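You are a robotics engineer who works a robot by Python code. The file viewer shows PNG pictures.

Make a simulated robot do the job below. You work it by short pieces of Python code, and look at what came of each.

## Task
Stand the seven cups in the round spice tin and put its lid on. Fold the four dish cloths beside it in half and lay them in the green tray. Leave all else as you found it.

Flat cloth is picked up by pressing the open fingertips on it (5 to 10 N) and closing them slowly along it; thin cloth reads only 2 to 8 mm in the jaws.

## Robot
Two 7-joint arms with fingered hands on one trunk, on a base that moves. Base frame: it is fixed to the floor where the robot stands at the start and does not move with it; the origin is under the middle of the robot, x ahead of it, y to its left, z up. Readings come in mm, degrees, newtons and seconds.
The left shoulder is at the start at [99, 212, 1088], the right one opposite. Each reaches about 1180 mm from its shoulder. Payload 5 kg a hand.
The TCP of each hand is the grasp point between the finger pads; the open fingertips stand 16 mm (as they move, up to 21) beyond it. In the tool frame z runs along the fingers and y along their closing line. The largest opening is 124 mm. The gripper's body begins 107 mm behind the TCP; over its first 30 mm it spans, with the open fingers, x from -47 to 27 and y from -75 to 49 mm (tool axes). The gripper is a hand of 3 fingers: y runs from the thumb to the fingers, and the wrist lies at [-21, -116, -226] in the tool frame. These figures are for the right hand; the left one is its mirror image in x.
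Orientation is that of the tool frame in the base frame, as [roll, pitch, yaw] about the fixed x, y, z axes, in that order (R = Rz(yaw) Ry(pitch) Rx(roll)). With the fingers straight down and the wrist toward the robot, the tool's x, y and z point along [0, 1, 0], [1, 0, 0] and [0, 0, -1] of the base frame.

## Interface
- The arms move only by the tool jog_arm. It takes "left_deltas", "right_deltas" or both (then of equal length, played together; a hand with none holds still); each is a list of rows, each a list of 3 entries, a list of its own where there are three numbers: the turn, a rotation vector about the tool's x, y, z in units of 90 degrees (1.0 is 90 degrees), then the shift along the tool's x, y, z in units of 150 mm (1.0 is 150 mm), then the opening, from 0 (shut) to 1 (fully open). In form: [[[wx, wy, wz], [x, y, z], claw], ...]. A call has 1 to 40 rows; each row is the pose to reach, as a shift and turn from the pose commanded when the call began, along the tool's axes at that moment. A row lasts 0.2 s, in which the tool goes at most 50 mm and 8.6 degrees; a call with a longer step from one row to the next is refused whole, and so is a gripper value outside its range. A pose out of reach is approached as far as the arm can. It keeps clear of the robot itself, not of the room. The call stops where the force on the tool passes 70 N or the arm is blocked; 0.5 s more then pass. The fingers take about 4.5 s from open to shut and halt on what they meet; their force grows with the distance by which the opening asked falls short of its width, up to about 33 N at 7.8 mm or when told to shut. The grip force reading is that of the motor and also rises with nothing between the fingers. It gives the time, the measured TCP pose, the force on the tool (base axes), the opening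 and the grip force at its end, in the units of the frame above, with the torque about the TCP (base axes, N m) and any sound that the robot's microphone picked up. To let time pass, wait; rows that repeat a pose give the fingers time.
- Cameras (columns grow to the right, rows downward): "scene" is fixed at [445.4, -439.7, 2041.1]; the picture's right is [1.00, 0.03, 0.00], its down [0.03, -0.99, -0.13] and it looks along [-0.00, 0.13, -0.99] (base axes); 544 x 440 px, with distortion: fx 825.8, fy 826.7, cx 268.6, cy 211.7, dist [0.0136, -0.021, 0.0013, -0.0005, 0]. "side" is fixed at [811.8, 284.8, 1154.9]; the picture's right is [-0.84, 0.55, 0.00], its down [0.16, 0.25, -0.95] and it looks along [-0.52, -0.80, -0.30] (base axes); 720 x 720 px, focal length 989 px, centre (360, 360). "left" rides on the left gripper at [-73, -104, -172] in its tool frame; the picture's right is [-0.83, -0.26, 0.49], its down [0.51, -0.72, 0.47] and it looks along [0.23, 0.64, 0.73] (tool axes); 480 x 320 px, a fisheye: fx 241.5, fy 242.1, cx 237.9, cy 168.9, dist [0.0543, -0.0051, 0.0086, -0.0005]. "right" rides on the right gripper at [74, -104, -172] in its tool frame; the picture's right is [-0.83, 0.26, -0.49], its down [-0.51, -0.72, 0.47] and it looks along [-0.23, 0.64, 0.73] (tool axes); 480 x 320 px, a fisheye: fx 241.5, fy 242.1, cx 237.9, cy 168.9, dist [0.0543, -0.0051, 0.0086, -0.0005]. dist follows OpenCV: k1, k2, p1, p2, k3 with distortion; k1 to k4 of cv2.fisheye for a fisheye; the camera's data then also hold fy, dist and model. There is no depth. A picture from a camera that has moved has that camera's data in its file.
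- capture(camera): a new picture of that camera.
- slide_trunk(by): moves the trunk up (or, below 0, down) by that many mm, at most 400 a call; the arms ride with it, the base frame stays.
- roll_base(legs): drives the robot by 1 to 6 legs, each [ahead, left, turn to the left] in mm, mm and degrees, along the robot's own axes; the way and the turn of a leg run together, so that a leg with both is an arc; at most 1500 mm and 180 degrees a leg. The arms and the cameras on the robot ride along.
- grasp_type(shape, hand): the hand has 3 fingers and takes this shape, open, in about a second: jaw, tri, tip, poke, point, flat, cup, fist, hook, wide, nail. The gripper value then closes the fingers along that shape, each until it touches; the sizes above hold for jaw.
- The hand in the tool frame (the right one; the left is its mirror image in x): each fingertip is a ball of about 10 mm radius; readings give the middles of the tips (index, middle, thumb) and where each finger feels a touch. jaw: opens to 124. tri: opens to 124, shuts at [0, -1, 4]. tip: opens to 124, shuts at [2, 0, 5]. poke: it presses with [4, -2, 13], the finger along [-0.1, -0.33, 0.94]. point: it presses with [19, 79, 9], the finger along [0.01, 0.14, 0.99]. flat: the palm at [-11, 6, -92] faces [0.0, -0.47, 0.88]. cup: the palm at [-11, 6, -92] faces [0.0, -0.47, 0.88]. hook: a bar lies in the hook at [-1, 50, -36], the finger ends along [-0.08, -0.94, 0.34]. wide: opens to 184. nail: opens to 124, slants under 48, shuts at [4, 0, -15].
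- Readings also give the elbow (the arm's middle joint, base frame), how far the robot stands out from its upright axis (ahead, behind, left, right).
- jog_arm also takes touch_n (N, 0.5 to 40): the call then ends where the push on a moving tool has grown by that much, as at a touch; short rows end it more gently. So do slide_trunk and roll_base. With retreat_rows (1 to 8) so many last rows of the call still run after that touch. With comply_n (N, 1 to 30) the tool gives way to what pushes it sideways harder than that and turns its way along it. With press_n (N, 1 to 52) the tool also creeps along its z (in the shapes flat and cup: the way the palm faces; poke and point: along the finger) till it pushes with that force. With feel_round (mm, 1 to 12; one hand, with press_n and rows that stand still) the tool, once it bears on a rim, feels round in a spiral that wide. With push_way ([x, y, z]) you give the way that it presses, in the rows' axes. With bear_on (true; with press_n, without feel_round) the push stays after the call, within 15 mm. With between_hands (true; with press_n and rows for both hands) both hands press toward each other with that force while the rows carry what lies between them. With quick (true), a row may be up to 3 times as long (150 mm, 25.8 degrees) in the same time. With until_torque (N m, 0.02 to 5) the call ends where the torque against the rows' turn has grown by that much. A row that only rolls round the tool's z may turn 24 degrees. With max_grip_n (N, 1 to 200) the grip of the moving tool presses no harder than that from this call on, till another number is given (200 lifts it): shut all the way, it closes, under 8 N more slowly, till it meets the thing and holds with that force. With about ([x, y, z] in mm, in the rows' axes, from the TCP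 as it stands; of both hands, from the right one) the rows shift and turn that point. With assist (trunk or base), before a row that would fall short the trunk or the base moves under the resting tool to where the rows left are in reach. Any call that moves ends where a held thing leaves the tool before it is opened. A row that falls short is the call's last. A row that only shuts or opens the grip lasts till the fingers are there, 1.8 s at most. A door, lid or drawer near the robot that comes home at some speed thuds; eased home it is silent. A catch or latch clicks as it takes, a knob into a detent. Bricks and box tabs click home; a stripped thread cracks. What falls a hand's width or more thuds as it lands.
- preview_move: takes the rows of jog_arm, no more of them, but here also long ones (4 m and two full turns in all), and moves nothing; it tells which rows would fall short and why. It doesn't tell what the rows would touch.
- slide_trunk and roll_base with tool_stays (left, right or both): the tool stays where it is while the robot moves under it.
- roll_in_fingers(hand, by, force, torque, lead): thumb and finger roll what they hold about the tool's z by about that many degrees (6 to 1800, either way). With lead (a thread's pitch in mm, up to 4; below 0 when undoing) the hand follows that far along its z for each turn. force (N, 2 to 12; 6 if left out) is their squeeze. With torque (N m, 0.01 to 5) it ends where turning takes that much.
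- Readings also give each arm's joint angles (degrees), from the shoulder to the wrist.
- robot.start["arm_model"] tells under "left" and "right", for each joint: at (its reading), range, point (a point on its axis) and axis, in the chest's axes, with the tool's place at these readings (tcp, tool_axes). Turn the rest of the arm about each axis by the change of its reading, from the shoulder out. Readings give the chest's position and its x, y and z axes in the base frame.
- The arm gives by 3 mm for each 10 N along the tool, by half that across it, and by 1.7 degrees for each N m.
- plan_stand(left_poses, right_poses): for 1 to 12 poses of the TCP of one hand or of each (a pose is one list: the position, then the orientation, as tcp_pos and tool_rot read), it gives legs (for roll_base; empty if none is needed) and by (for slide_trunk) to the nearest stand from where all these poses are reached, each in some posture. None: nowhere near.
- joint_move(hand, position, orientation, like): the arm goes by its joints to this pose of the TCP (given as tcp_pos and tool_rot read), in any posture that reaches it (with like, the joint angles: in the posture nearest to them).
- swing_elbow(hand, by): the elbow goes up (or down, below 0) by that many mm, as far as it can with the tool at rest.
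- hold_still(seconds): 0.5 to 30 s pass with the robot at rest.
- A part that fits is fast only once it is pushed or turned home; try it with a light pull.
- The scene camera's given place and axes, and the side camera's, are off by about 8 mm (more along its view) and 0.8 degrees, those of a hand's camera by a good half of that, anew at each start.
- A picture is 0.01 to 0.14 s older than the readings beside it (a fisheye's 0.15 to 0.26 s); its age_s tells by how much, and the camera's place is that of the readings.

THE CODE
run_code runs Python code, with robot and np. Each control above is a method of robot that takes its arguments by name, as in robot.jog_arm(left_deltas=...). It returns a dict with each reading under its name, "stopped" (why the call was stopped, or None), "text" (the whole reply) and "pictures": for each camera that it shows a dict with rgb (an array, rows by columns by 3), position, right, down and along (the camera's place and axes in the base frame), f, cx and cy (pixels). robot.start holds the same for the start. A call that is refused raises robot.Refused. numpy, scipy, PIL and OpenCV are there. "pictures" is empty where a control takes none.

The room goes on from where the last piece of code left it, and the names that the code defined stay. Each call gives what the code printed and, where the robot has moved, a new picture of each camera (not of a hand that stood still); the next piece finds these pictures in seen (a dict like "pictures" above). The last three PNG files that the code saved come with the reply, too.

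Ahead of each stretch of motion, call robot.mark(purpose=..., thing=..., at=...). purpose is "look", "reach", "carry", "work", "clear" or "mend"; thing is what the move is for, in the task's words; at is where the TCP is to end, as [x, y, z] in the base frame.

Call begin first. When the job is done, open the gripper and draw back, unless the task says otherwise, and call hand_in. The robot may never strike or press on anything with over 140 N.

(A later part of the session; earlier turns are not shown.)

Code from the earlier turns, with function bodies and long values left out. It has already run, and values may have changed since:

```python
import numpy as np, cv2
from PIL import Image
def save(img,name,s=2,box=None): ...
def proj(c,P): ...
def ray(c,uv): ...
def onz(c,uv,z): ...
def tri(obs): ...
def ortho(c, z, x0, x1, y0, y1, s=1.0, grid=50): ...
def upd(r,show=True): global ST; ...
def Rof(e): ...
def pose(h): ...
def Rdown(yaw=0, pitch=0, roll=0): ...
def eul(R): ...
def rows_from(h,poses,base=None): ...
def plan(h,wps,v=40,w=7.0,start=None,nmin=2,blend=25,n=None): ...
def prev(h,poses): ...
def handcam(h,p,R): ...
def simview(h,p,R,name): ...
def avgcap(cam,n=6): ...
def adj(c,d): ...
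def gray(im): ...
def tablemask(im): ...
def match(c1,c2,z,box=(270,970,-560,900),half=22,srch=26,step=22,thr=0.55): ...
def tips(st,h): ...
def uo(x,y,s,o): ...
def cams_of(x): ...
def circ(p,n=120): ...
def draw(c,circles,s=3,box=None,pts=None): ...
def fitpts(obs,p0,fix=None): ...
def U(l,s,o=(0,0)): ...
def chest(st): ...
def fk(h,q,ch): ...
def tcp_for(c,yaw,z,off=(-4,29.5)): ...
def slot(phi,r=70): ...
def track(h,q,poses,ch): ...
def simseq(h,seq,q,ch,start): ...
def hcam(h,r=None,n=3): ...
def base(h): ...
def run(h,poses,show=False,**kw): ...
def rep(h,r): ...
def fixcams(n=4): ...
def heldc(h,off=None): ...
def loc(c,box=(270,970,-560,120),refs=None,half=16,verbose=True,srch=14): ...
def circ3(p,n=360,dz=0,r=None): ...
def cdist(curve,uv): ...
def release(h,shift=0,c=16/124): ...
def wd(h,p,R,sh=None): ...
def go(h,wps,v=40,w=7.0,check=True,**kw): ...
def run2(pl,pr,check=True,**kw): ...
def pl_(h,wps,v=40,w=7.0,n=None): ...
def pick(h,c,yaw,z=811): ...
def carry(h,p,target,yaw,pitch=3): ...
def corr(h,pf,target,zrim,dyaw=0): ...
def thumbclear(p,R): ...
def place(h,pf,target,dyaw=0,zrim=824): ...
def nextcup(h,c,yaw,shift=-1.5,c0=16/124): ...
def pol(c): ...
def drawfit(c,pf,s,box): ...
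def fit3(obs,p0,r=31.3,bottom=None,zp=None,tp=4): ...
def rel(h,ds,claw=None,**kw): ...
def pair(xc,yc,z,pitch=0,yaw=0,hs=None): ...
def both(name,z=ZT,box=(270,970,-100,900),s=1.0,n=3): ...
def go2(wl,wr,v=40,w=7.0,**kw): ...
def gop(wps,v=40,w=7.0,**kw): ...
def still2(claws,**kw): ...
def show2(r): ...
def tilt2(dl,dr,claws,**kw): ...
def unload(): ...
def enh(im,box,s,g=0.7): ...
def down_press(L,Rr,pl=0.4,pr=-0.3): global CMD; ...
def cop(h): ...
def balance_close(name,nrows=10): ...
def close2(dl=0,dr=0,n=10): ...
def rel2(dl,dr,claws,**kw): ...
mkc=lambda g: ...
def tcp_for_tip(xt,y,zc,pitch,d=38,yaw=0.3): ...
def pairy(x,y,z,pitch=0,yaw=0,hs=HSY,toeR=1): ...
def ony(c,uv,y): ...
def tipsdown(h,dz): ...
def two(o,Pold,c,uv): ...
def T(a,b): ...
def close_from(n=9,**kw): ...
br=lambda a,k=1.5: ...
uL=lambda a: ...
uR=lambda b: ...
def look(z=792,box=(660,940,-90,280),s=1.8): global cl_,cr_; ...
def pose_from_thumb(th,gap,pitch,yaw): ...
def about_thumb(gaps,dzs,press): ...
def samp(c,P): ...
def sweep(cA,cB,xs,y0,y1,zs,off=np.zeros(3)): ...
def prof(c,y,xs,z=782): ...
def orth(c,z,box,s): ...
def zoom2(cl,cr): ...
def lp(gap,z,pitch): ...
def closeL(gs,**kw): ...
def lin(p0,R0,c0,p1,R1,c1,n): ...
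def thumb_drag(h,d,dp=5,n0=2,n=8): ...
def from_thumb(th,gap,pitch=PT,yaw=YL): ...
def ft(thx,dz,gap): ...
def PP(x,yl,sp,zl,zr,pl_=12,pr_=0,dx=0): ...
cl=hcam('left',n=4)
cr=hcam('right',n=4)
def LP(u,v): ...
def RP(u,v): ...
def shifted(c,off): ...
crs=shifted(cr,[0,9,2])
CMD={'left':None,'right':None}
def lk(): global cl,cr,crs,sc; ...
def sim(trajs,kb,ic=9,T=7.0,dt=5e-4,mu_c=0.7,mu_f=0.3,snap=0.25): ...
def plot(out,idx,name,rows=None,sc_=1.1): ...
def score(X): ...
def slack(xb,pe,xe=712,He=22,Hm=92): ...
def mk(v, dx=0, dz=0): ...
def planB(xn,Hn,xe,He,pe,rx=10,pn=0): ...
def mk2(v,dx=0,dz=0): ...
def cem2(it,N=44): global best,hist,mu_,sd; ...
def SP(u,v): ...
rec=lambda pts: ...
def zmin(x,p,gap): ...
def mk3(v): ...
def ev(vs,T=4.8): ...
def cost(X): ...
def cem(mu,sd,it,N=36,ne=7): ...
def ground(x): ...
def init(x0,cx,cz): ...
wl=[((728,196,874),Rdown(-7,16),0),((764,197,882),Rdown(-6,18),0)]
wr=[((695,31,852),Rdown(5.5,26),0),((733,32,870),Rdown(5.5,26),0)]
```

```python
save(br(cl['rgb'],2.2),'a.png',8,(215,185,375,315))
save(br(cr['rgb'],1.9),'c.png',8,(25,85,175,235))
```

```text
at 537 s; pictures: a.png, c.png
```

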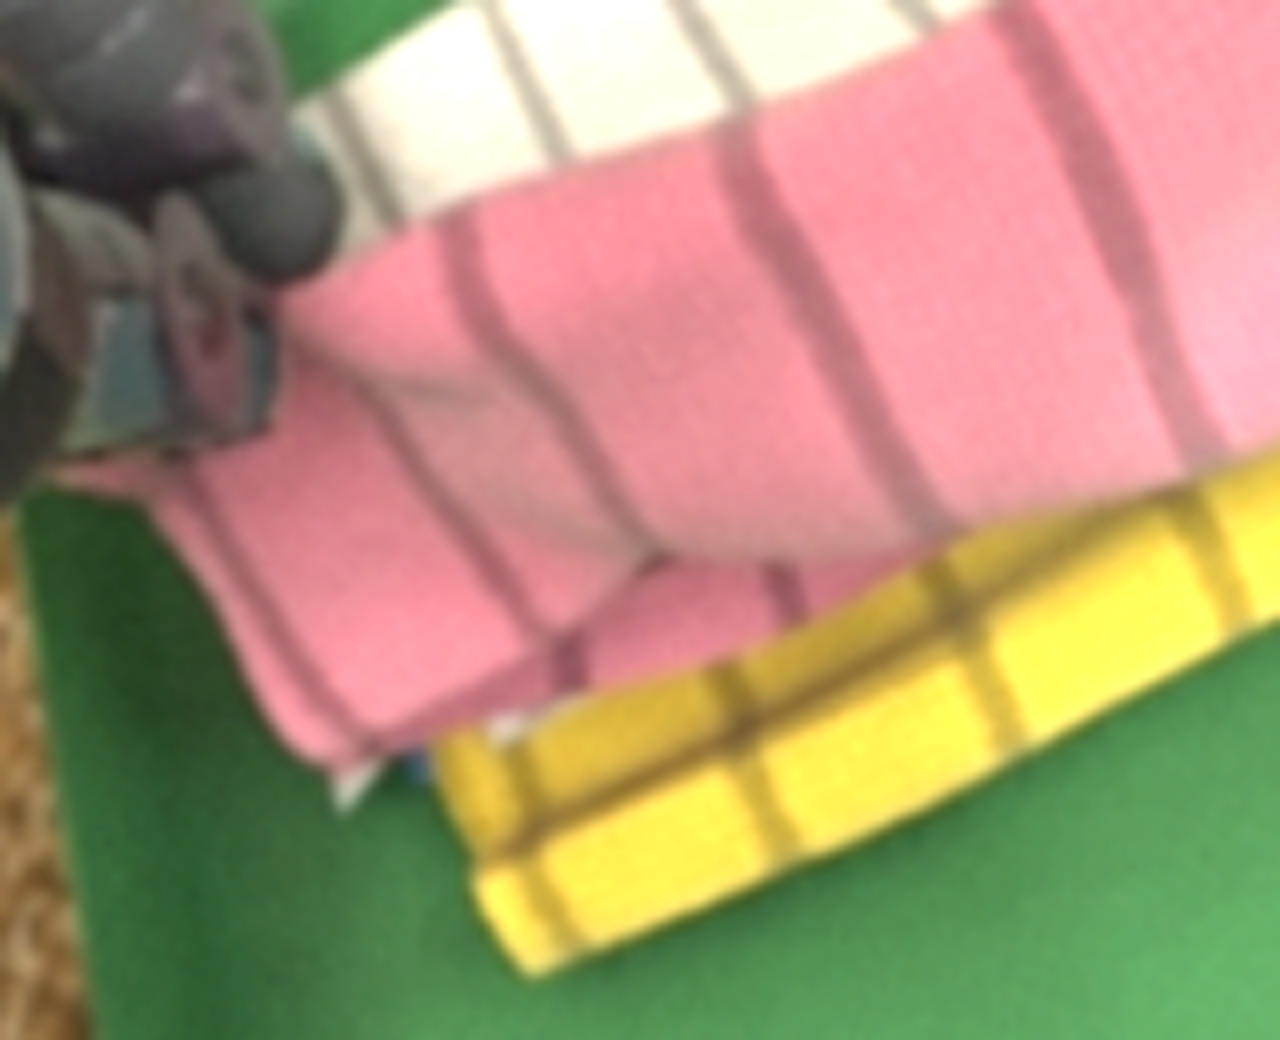

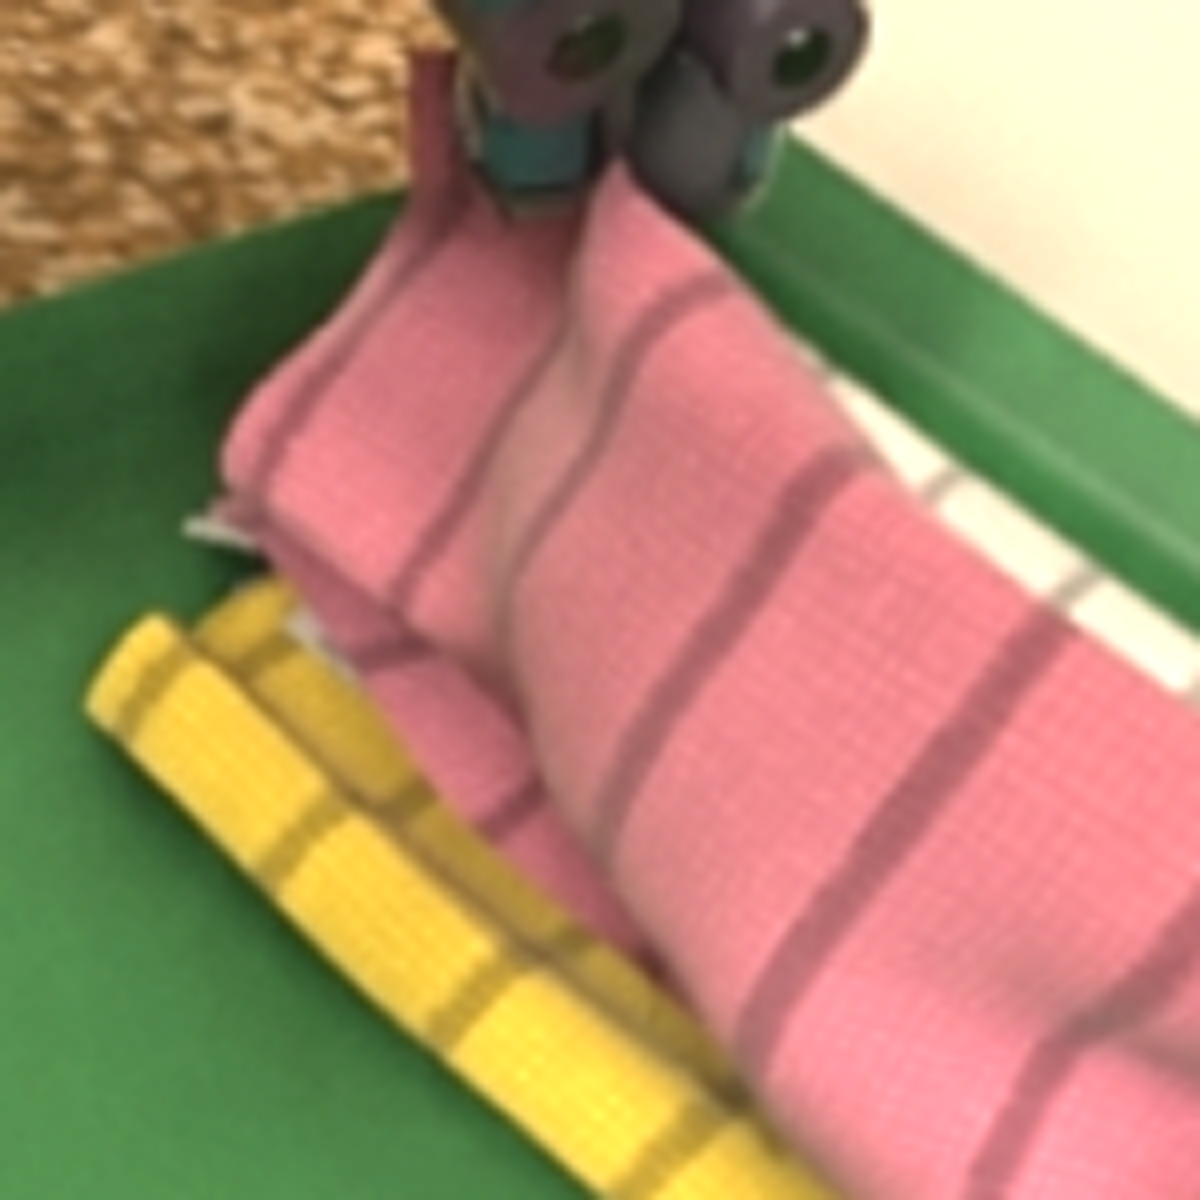

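```python
robot.mark(purpose='carry',thing='pink dish cloth: lay it down folded in the green tray',at=[704,198,812])
wl=[((742,198,872),Rdown(-6,12),0),((719,198.5,851),Rdown(-6,6),0)]
wr=[((716,31.5,860),Rdown(5.5,26),0),((696,31,840),Rdown(5.5,26),0)]
r=go2(wl,wr,v=18,w=5)
lk()
Image.fromarray(np.concatenate([ortho(cl,792,620,860,-60,270,2.3,50),ortho(crs,792,620,860,-60,270,2.3,50)],1)).save('b.png')
```

```text
left t 538.7 stop None pos [719.5, 198.1, 850.5] rot [174.0, 0.1, 84.0] F [0.2, 0.0, 0.1] gap 0.0 grip 18.2 tips [[-10.7, 2.3, 4.7], [14.7, 4.7, 7.0], [1.9, -8.3, 3.6]] elbow [425.0, 647.1, 1092.0]
right pos [695.3, 30.5, 839.7] rot [153.9, 0.3, 95.5] F [0.2, 1.0, -0.6] gap 0.0 grip 20.0 tips [[7.7, 10.9, 5.7], [-15.0, 5.5, 3.7], [1.8, -5.5, 1.6]] elbow [85.0, -176.1, 1018.0]
at 539 s; pictures: scene, right, left, side, l.png, s.png, b.png
```

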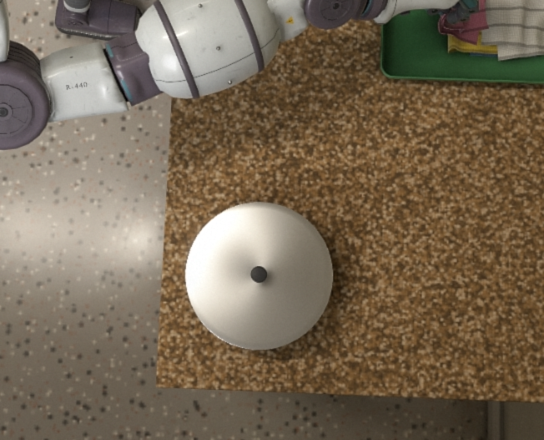

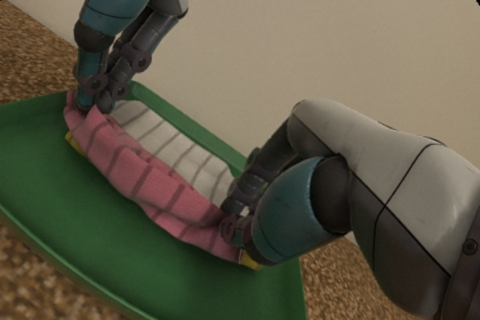

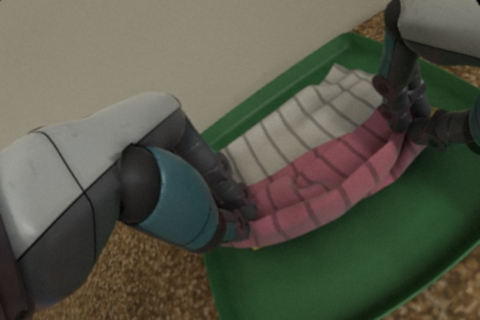

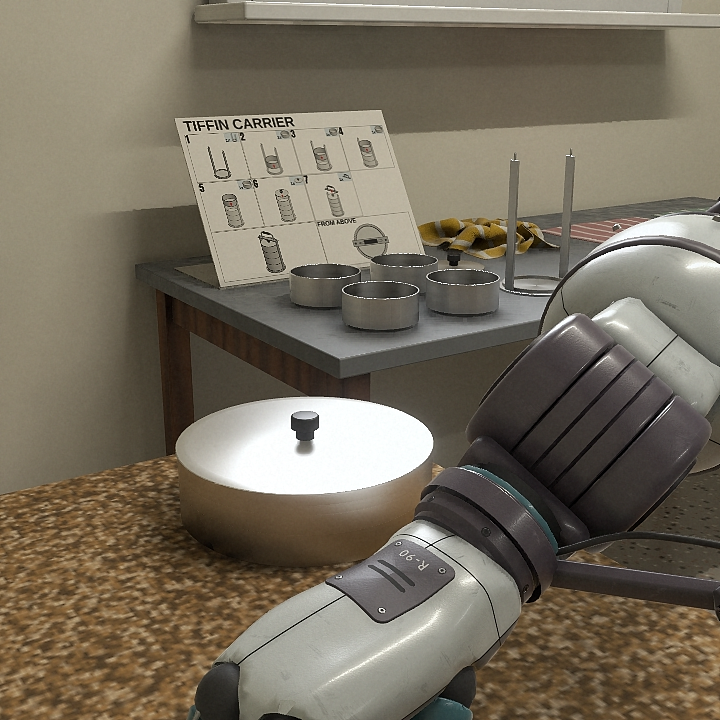

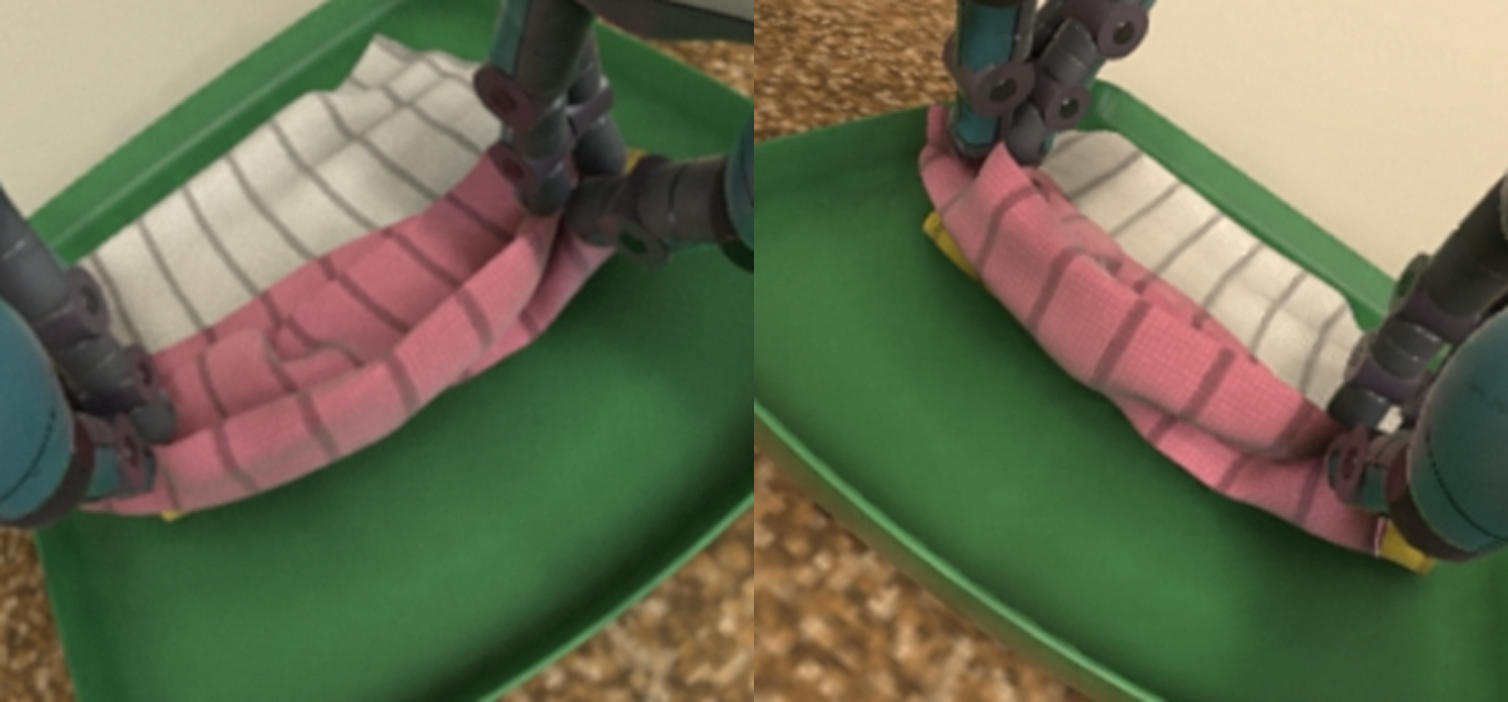

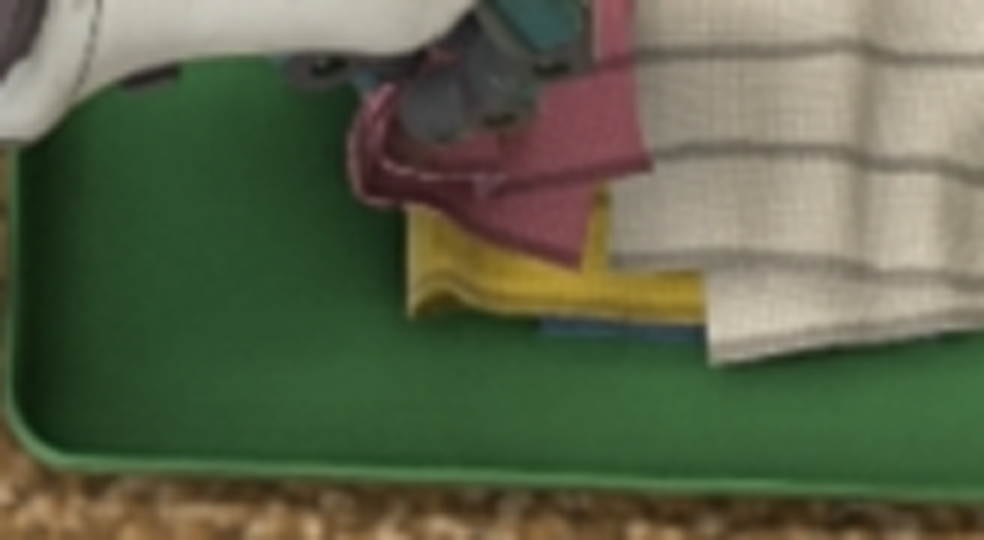

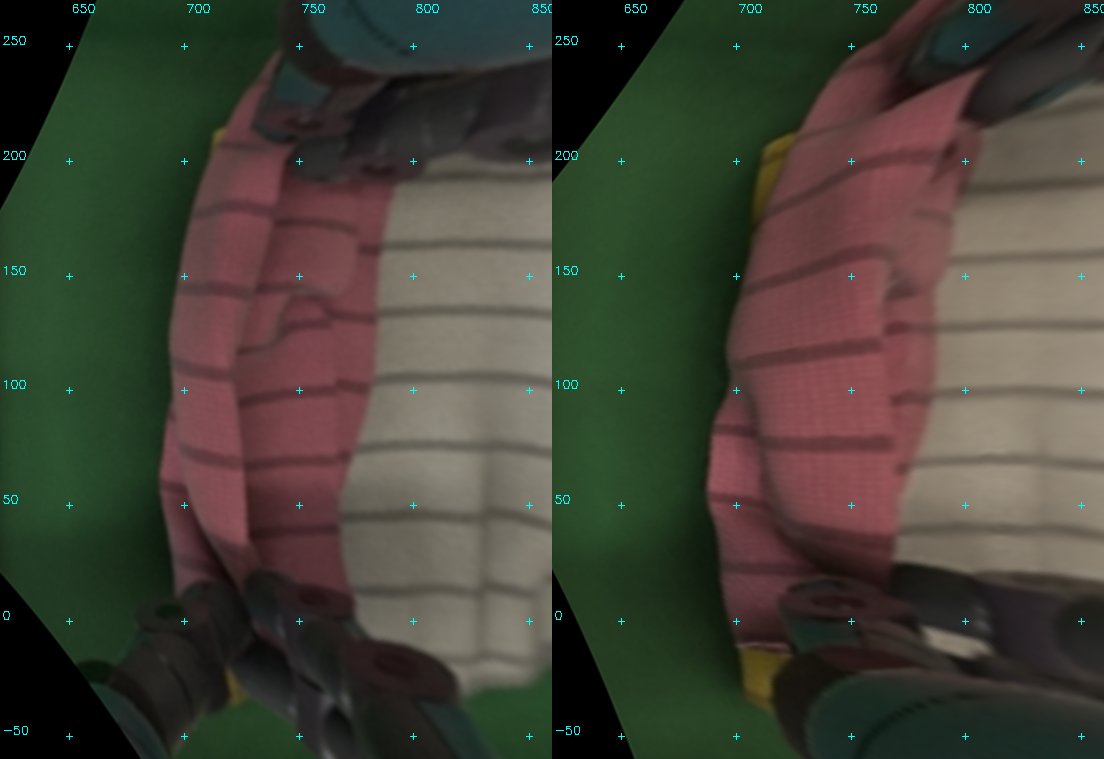

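```python
cl=hcam('left',n=8)
save(br(cl['rgb'],2.0),'a.png',9,(230,115,380,245))
```

```text
at 539 s; pictures: a.png
```

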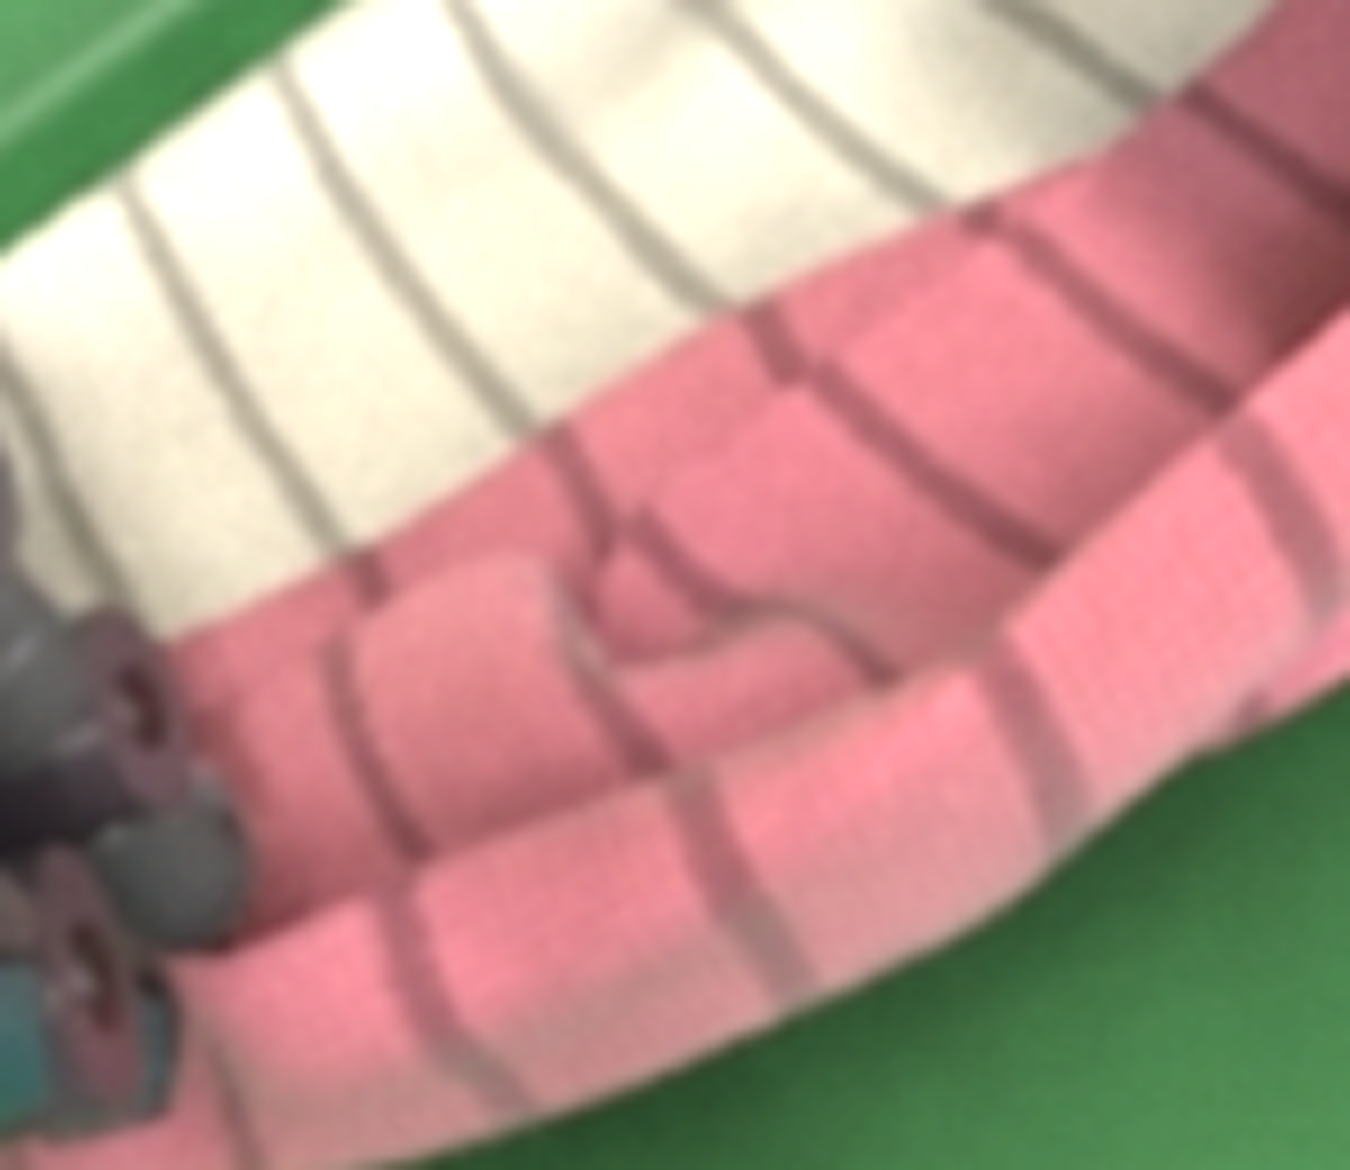

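```python
wl=[((706,199,834),Rdown(-6,2),0),((698,199,809),Rdown(-6,0),0)]
wr=[((682,30,826),Rdown(5.5,25),0),((672,29.5,807),Rdown(5.5,22),0)]
r=go2(wl,wr,v=14,w=5)
lk()
Image.fromarray(np.concatenate([ortho(cl,792,620,860,-60,270,2.3,50),ortho(crs,792,620,860,-60,270,2.3,50)],1)).save('b.png')
```

```text
left t 540.4 stop None pos [698.6, 198.3, 810.4] rot [179.7, 0.0, 84.4] F [0.2, -0.3, 3.1] gap 0.0 grip 17.4 tips [[-10.7, 2.3, 4.7], [15.5, 6.2, 5.7], [1.9, -8.3, 3.6]] elbow [417.0, 639.1, 1077.9]
right pos [671.6, 29.8, 808.2] rot [158.0, 0.0, 95.5] F [0.5, 0.8, 2.8] gap 0.0 grip 20.2 tips [[7.7, 10.9, 5.7], [-15.0, 5.5, 3.7], [1.8, -5.5, 1.6]] elbow [76.8, -179.9, 1020.1]
at 540 s; pictures: scene, right, left, side, l.png, s.png, b.png
```

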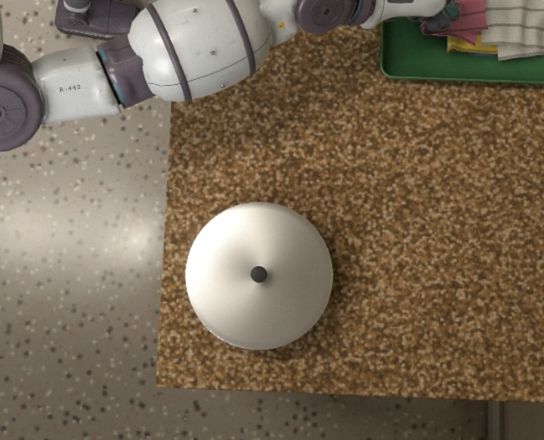

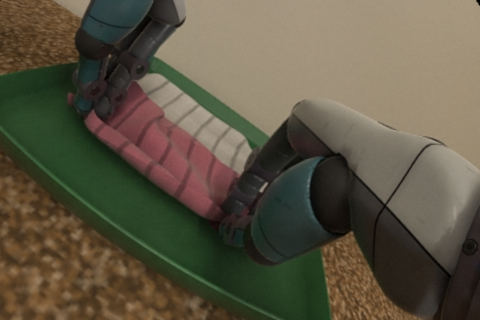

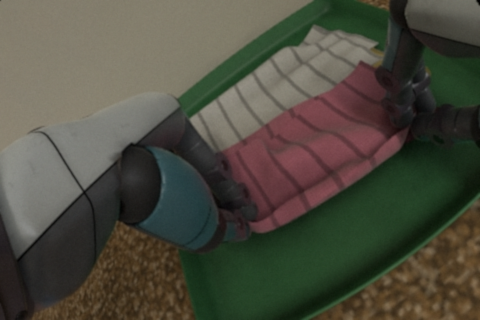

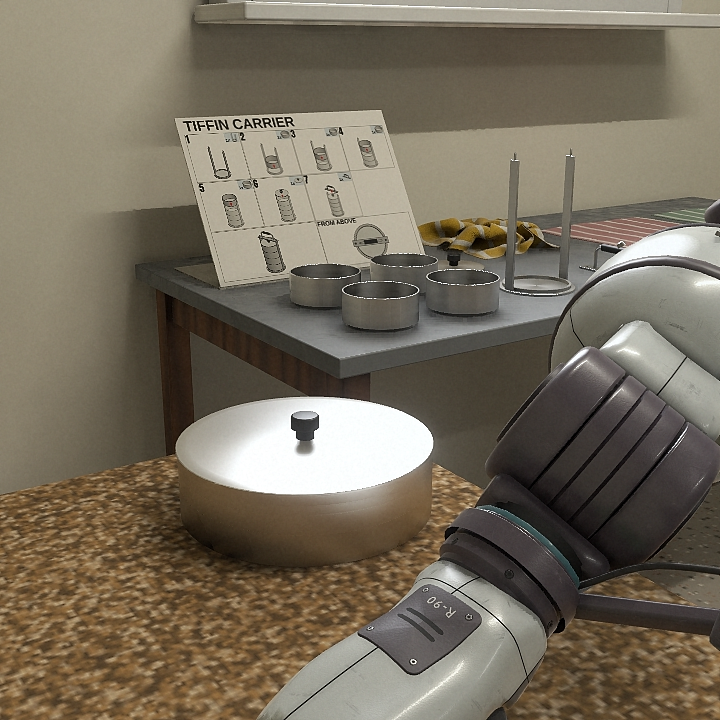

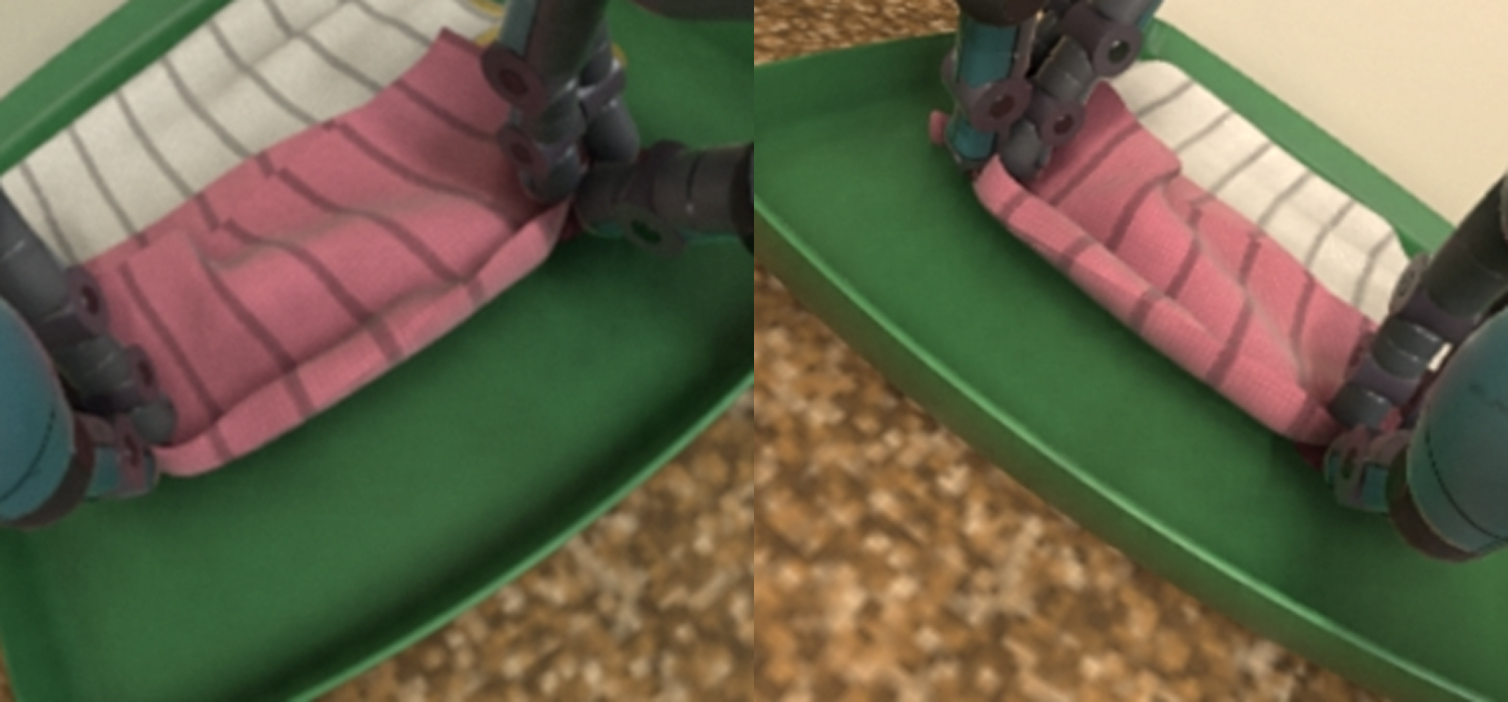

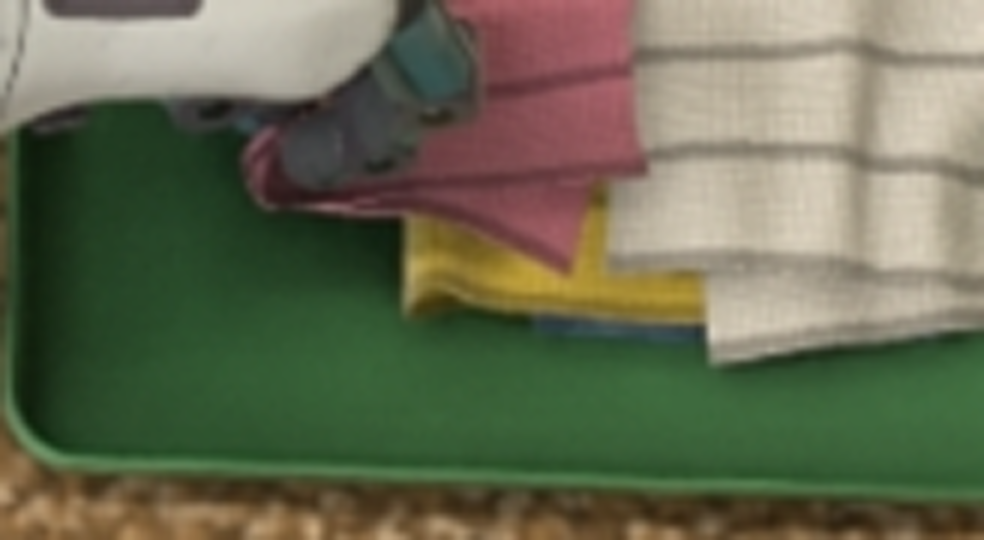

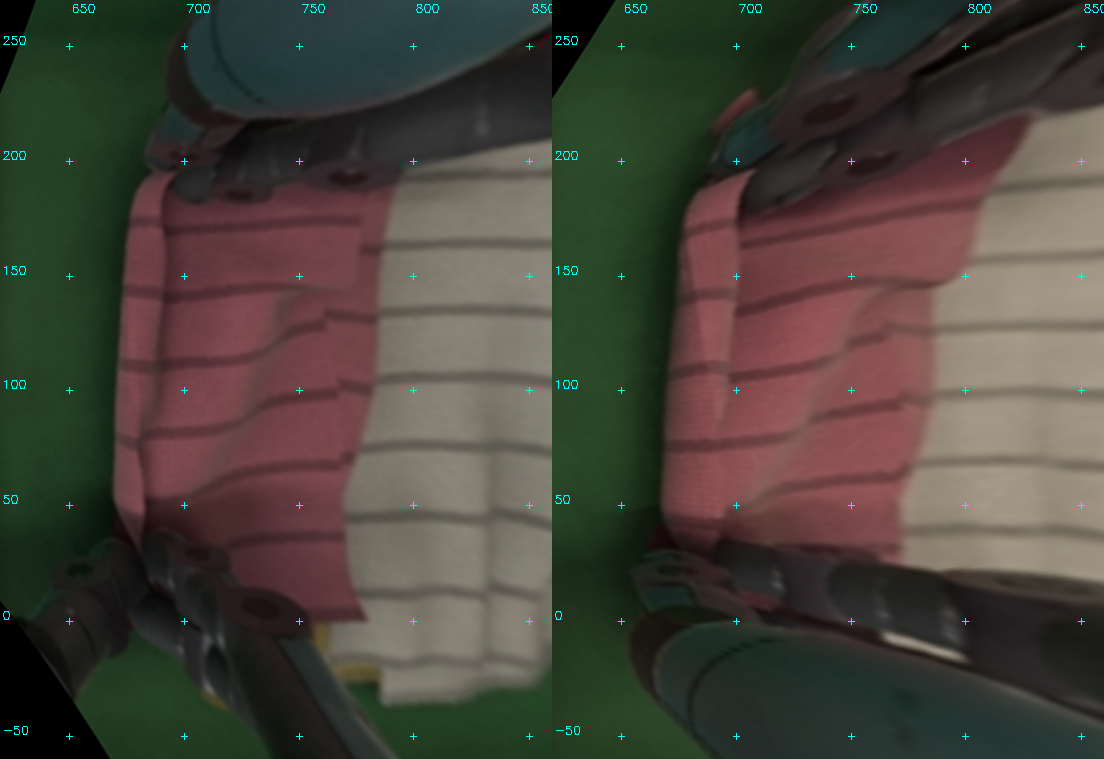

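```python
robot.mark(purpose='clear',thing='pink dish cloth: let go and spread the fold',at=[708,198,809])
CMD['left']=None; CMD['right']=None
p0,R0=pose('left'); q0,Q0=pose('right')
p1,R1,c1=from_thumb((686,201,799.5),24,pitch=13,yaw=-6)
print(p1,[np.round(p1+R1.apply(t),1) for t in [(-9,23,4),(16,23,5),(0,-23,3.7)]])
pl=lin(p0,R0,0.03,p1,R1,c1,6); pr=lin(q0,Q0,0.03,(667,29.5,812),Rdown(5.5,16),22/124,6)
r=run2(pl+[pl[-1]],pr+[pr[-1]])
lk()
Image.fromarray(np.concatenate([ortho(cl,792,620,860,-60,270,2.3,50),ortho(crs,792,620,860,-60,270,2.3,50)],1)).save('b.png')
```

```text
[707.3 198.8 808.2] [array([729.5, 187.4, 809.5]), array([732.3, 212.2, 808.5]), array([685.8, 201. , 799.5])]
left t 542.3 stop None pos [707.5, 198.9, 807.8] rot [167.2, 0.0, 84.0] F [0.5, -0.2, 2.2] gap 25.2 grip 0.1 tips [[-7.6, 21.8, 5.0], [14.0, 20.4, 5.3], [0.0, -22.3, 3.2]] elbow [406.0, 652.1, 1065.1]
    left_touch : [None, None, [-5.8, -26.4, 16.5]]
right pos [666.4, 29.3, 811.2] rot [164.0, -0.1, 95.6] F [0.0, 0.6, -0.3] gap 22.5 grip 0.1 tips [[9.3, 21.2, 4.5], [-15.3, 20.8, 5.1], [0.3, -21.6, 2.9]] elbow [94.9, -192.1, 1040.0]
at 542 s; pictures: scene, right, left, side, l.png, s.png, b.png
```

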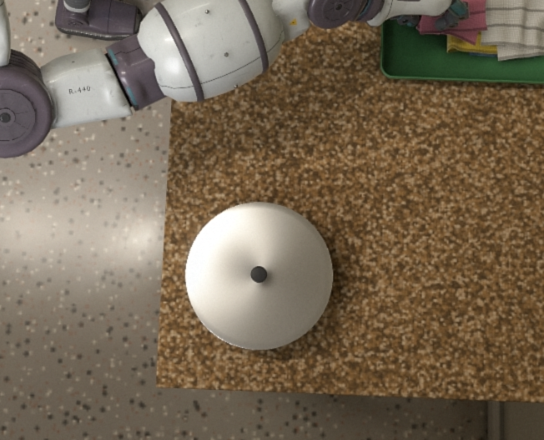

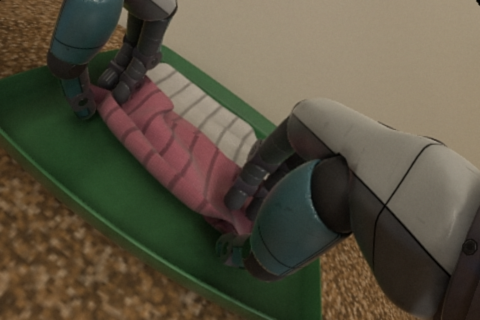

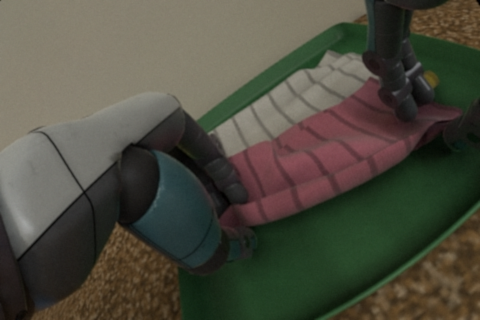

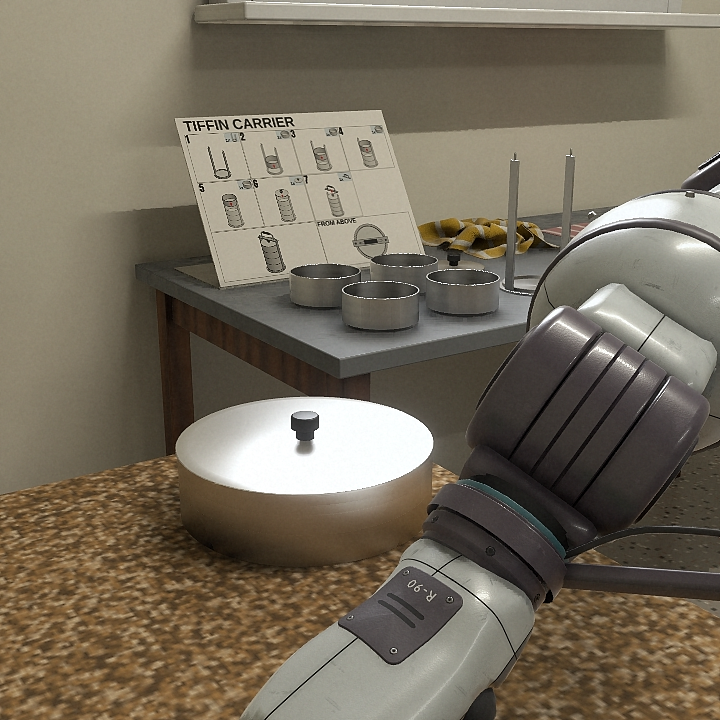

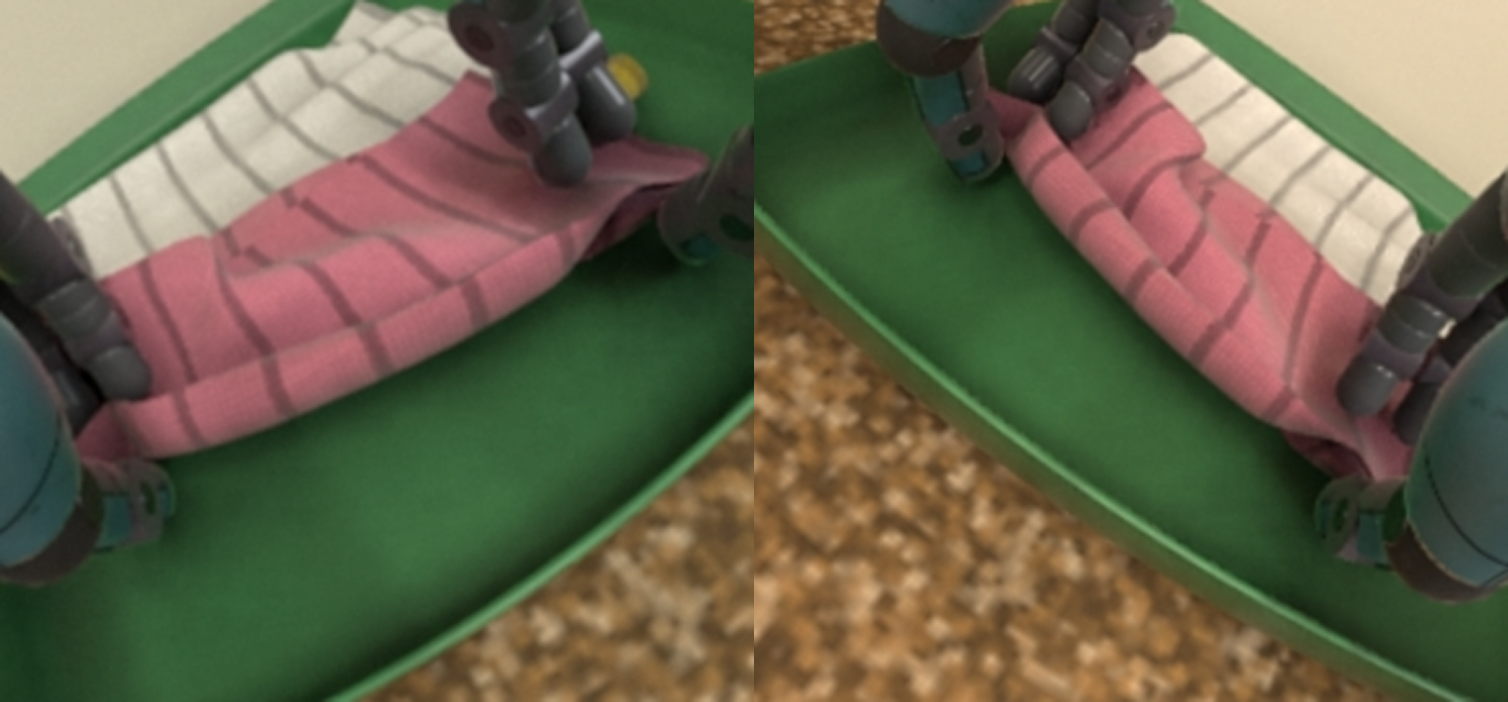

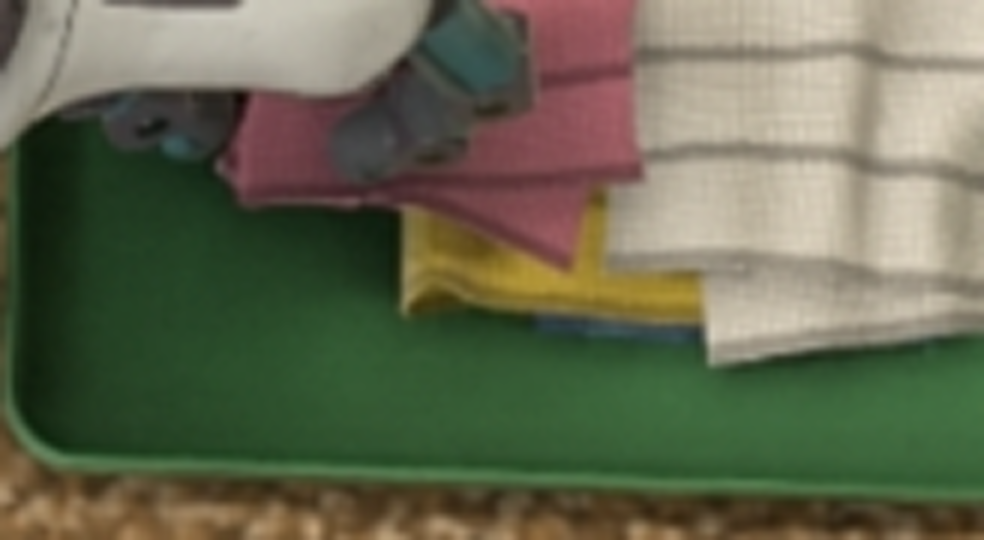

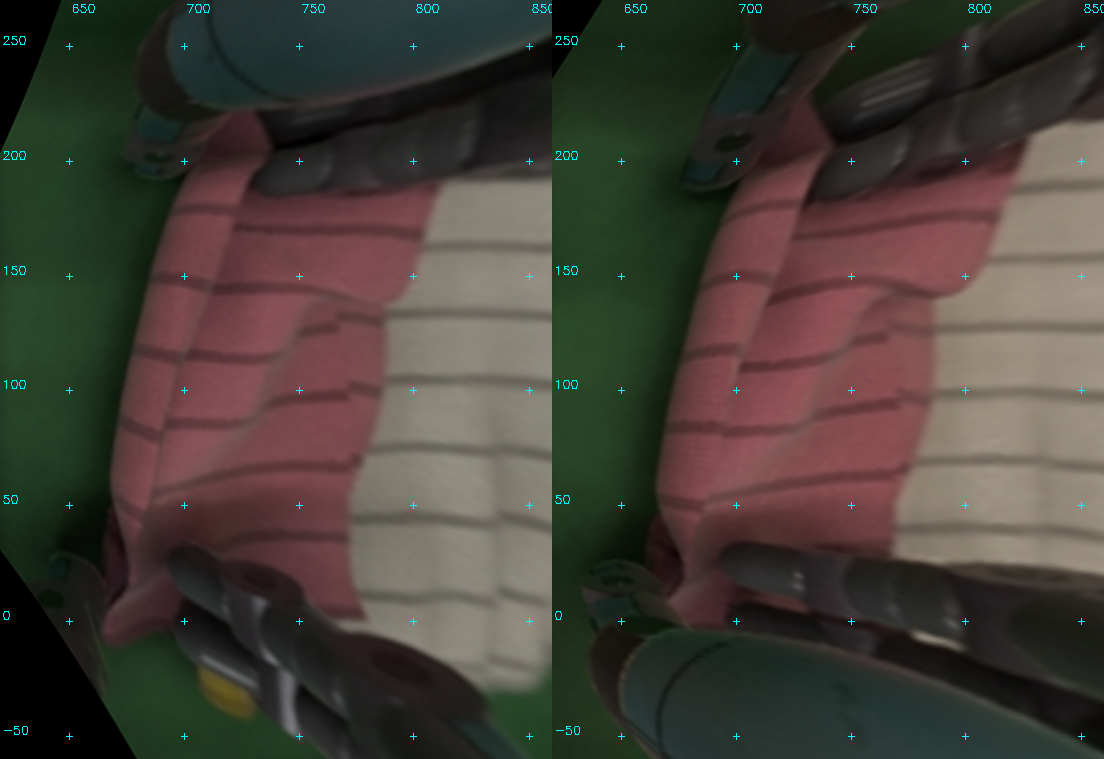

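```python
robot.mark(purpose='clear',thing='pink dish cloth',at=[715,205,900])
wl=[((709,199,835),Rdown(-6,11),0.22),((715,205,900),Rdown(-5,0),0.3)]
wr=[((666,29,838),Rdown(5.5,14),0.2),((690,15,900),Rdown(5,2),0.3)]
r=go2(wl,wr,v=25,w=6)
lk()
Image.fromarray(np.concatenate([ortho(cl,792,620,930,-60,270,2.3,50),ortho(crs,792,620,930,-60,270,2.3,50)],1)).save('b.png')
```

```text
left t 544.0 stop None pos [715.6, 205.6, 898.6] rot [-179.7, -0.3, 84.9] F [-0.1, -0.3, 0.0] gap 36.3 grip 0.1 tips [[-8.1, 28.2, 5.2], [16.2, 27.9, 4.9], [-0.5, -28.6, 4.0]] elbow [440.1, 648.0, 1119.9]
right pos [689.9, 14.8, 898.7] rot [177.8, 0.1, 95.0] F [0.2, 0.8, 0.2] gap 36.4 grip 0.1 tips [[8.8, 27.8, 5.0], [-16.2, 27.4, 5.1], [-0.1, -29.4, 3.7]] elbow [167.0, -204.0, 1089.0]
at 544 s; pictures: scene, right, left, side, l.png, s.png, b.png
```

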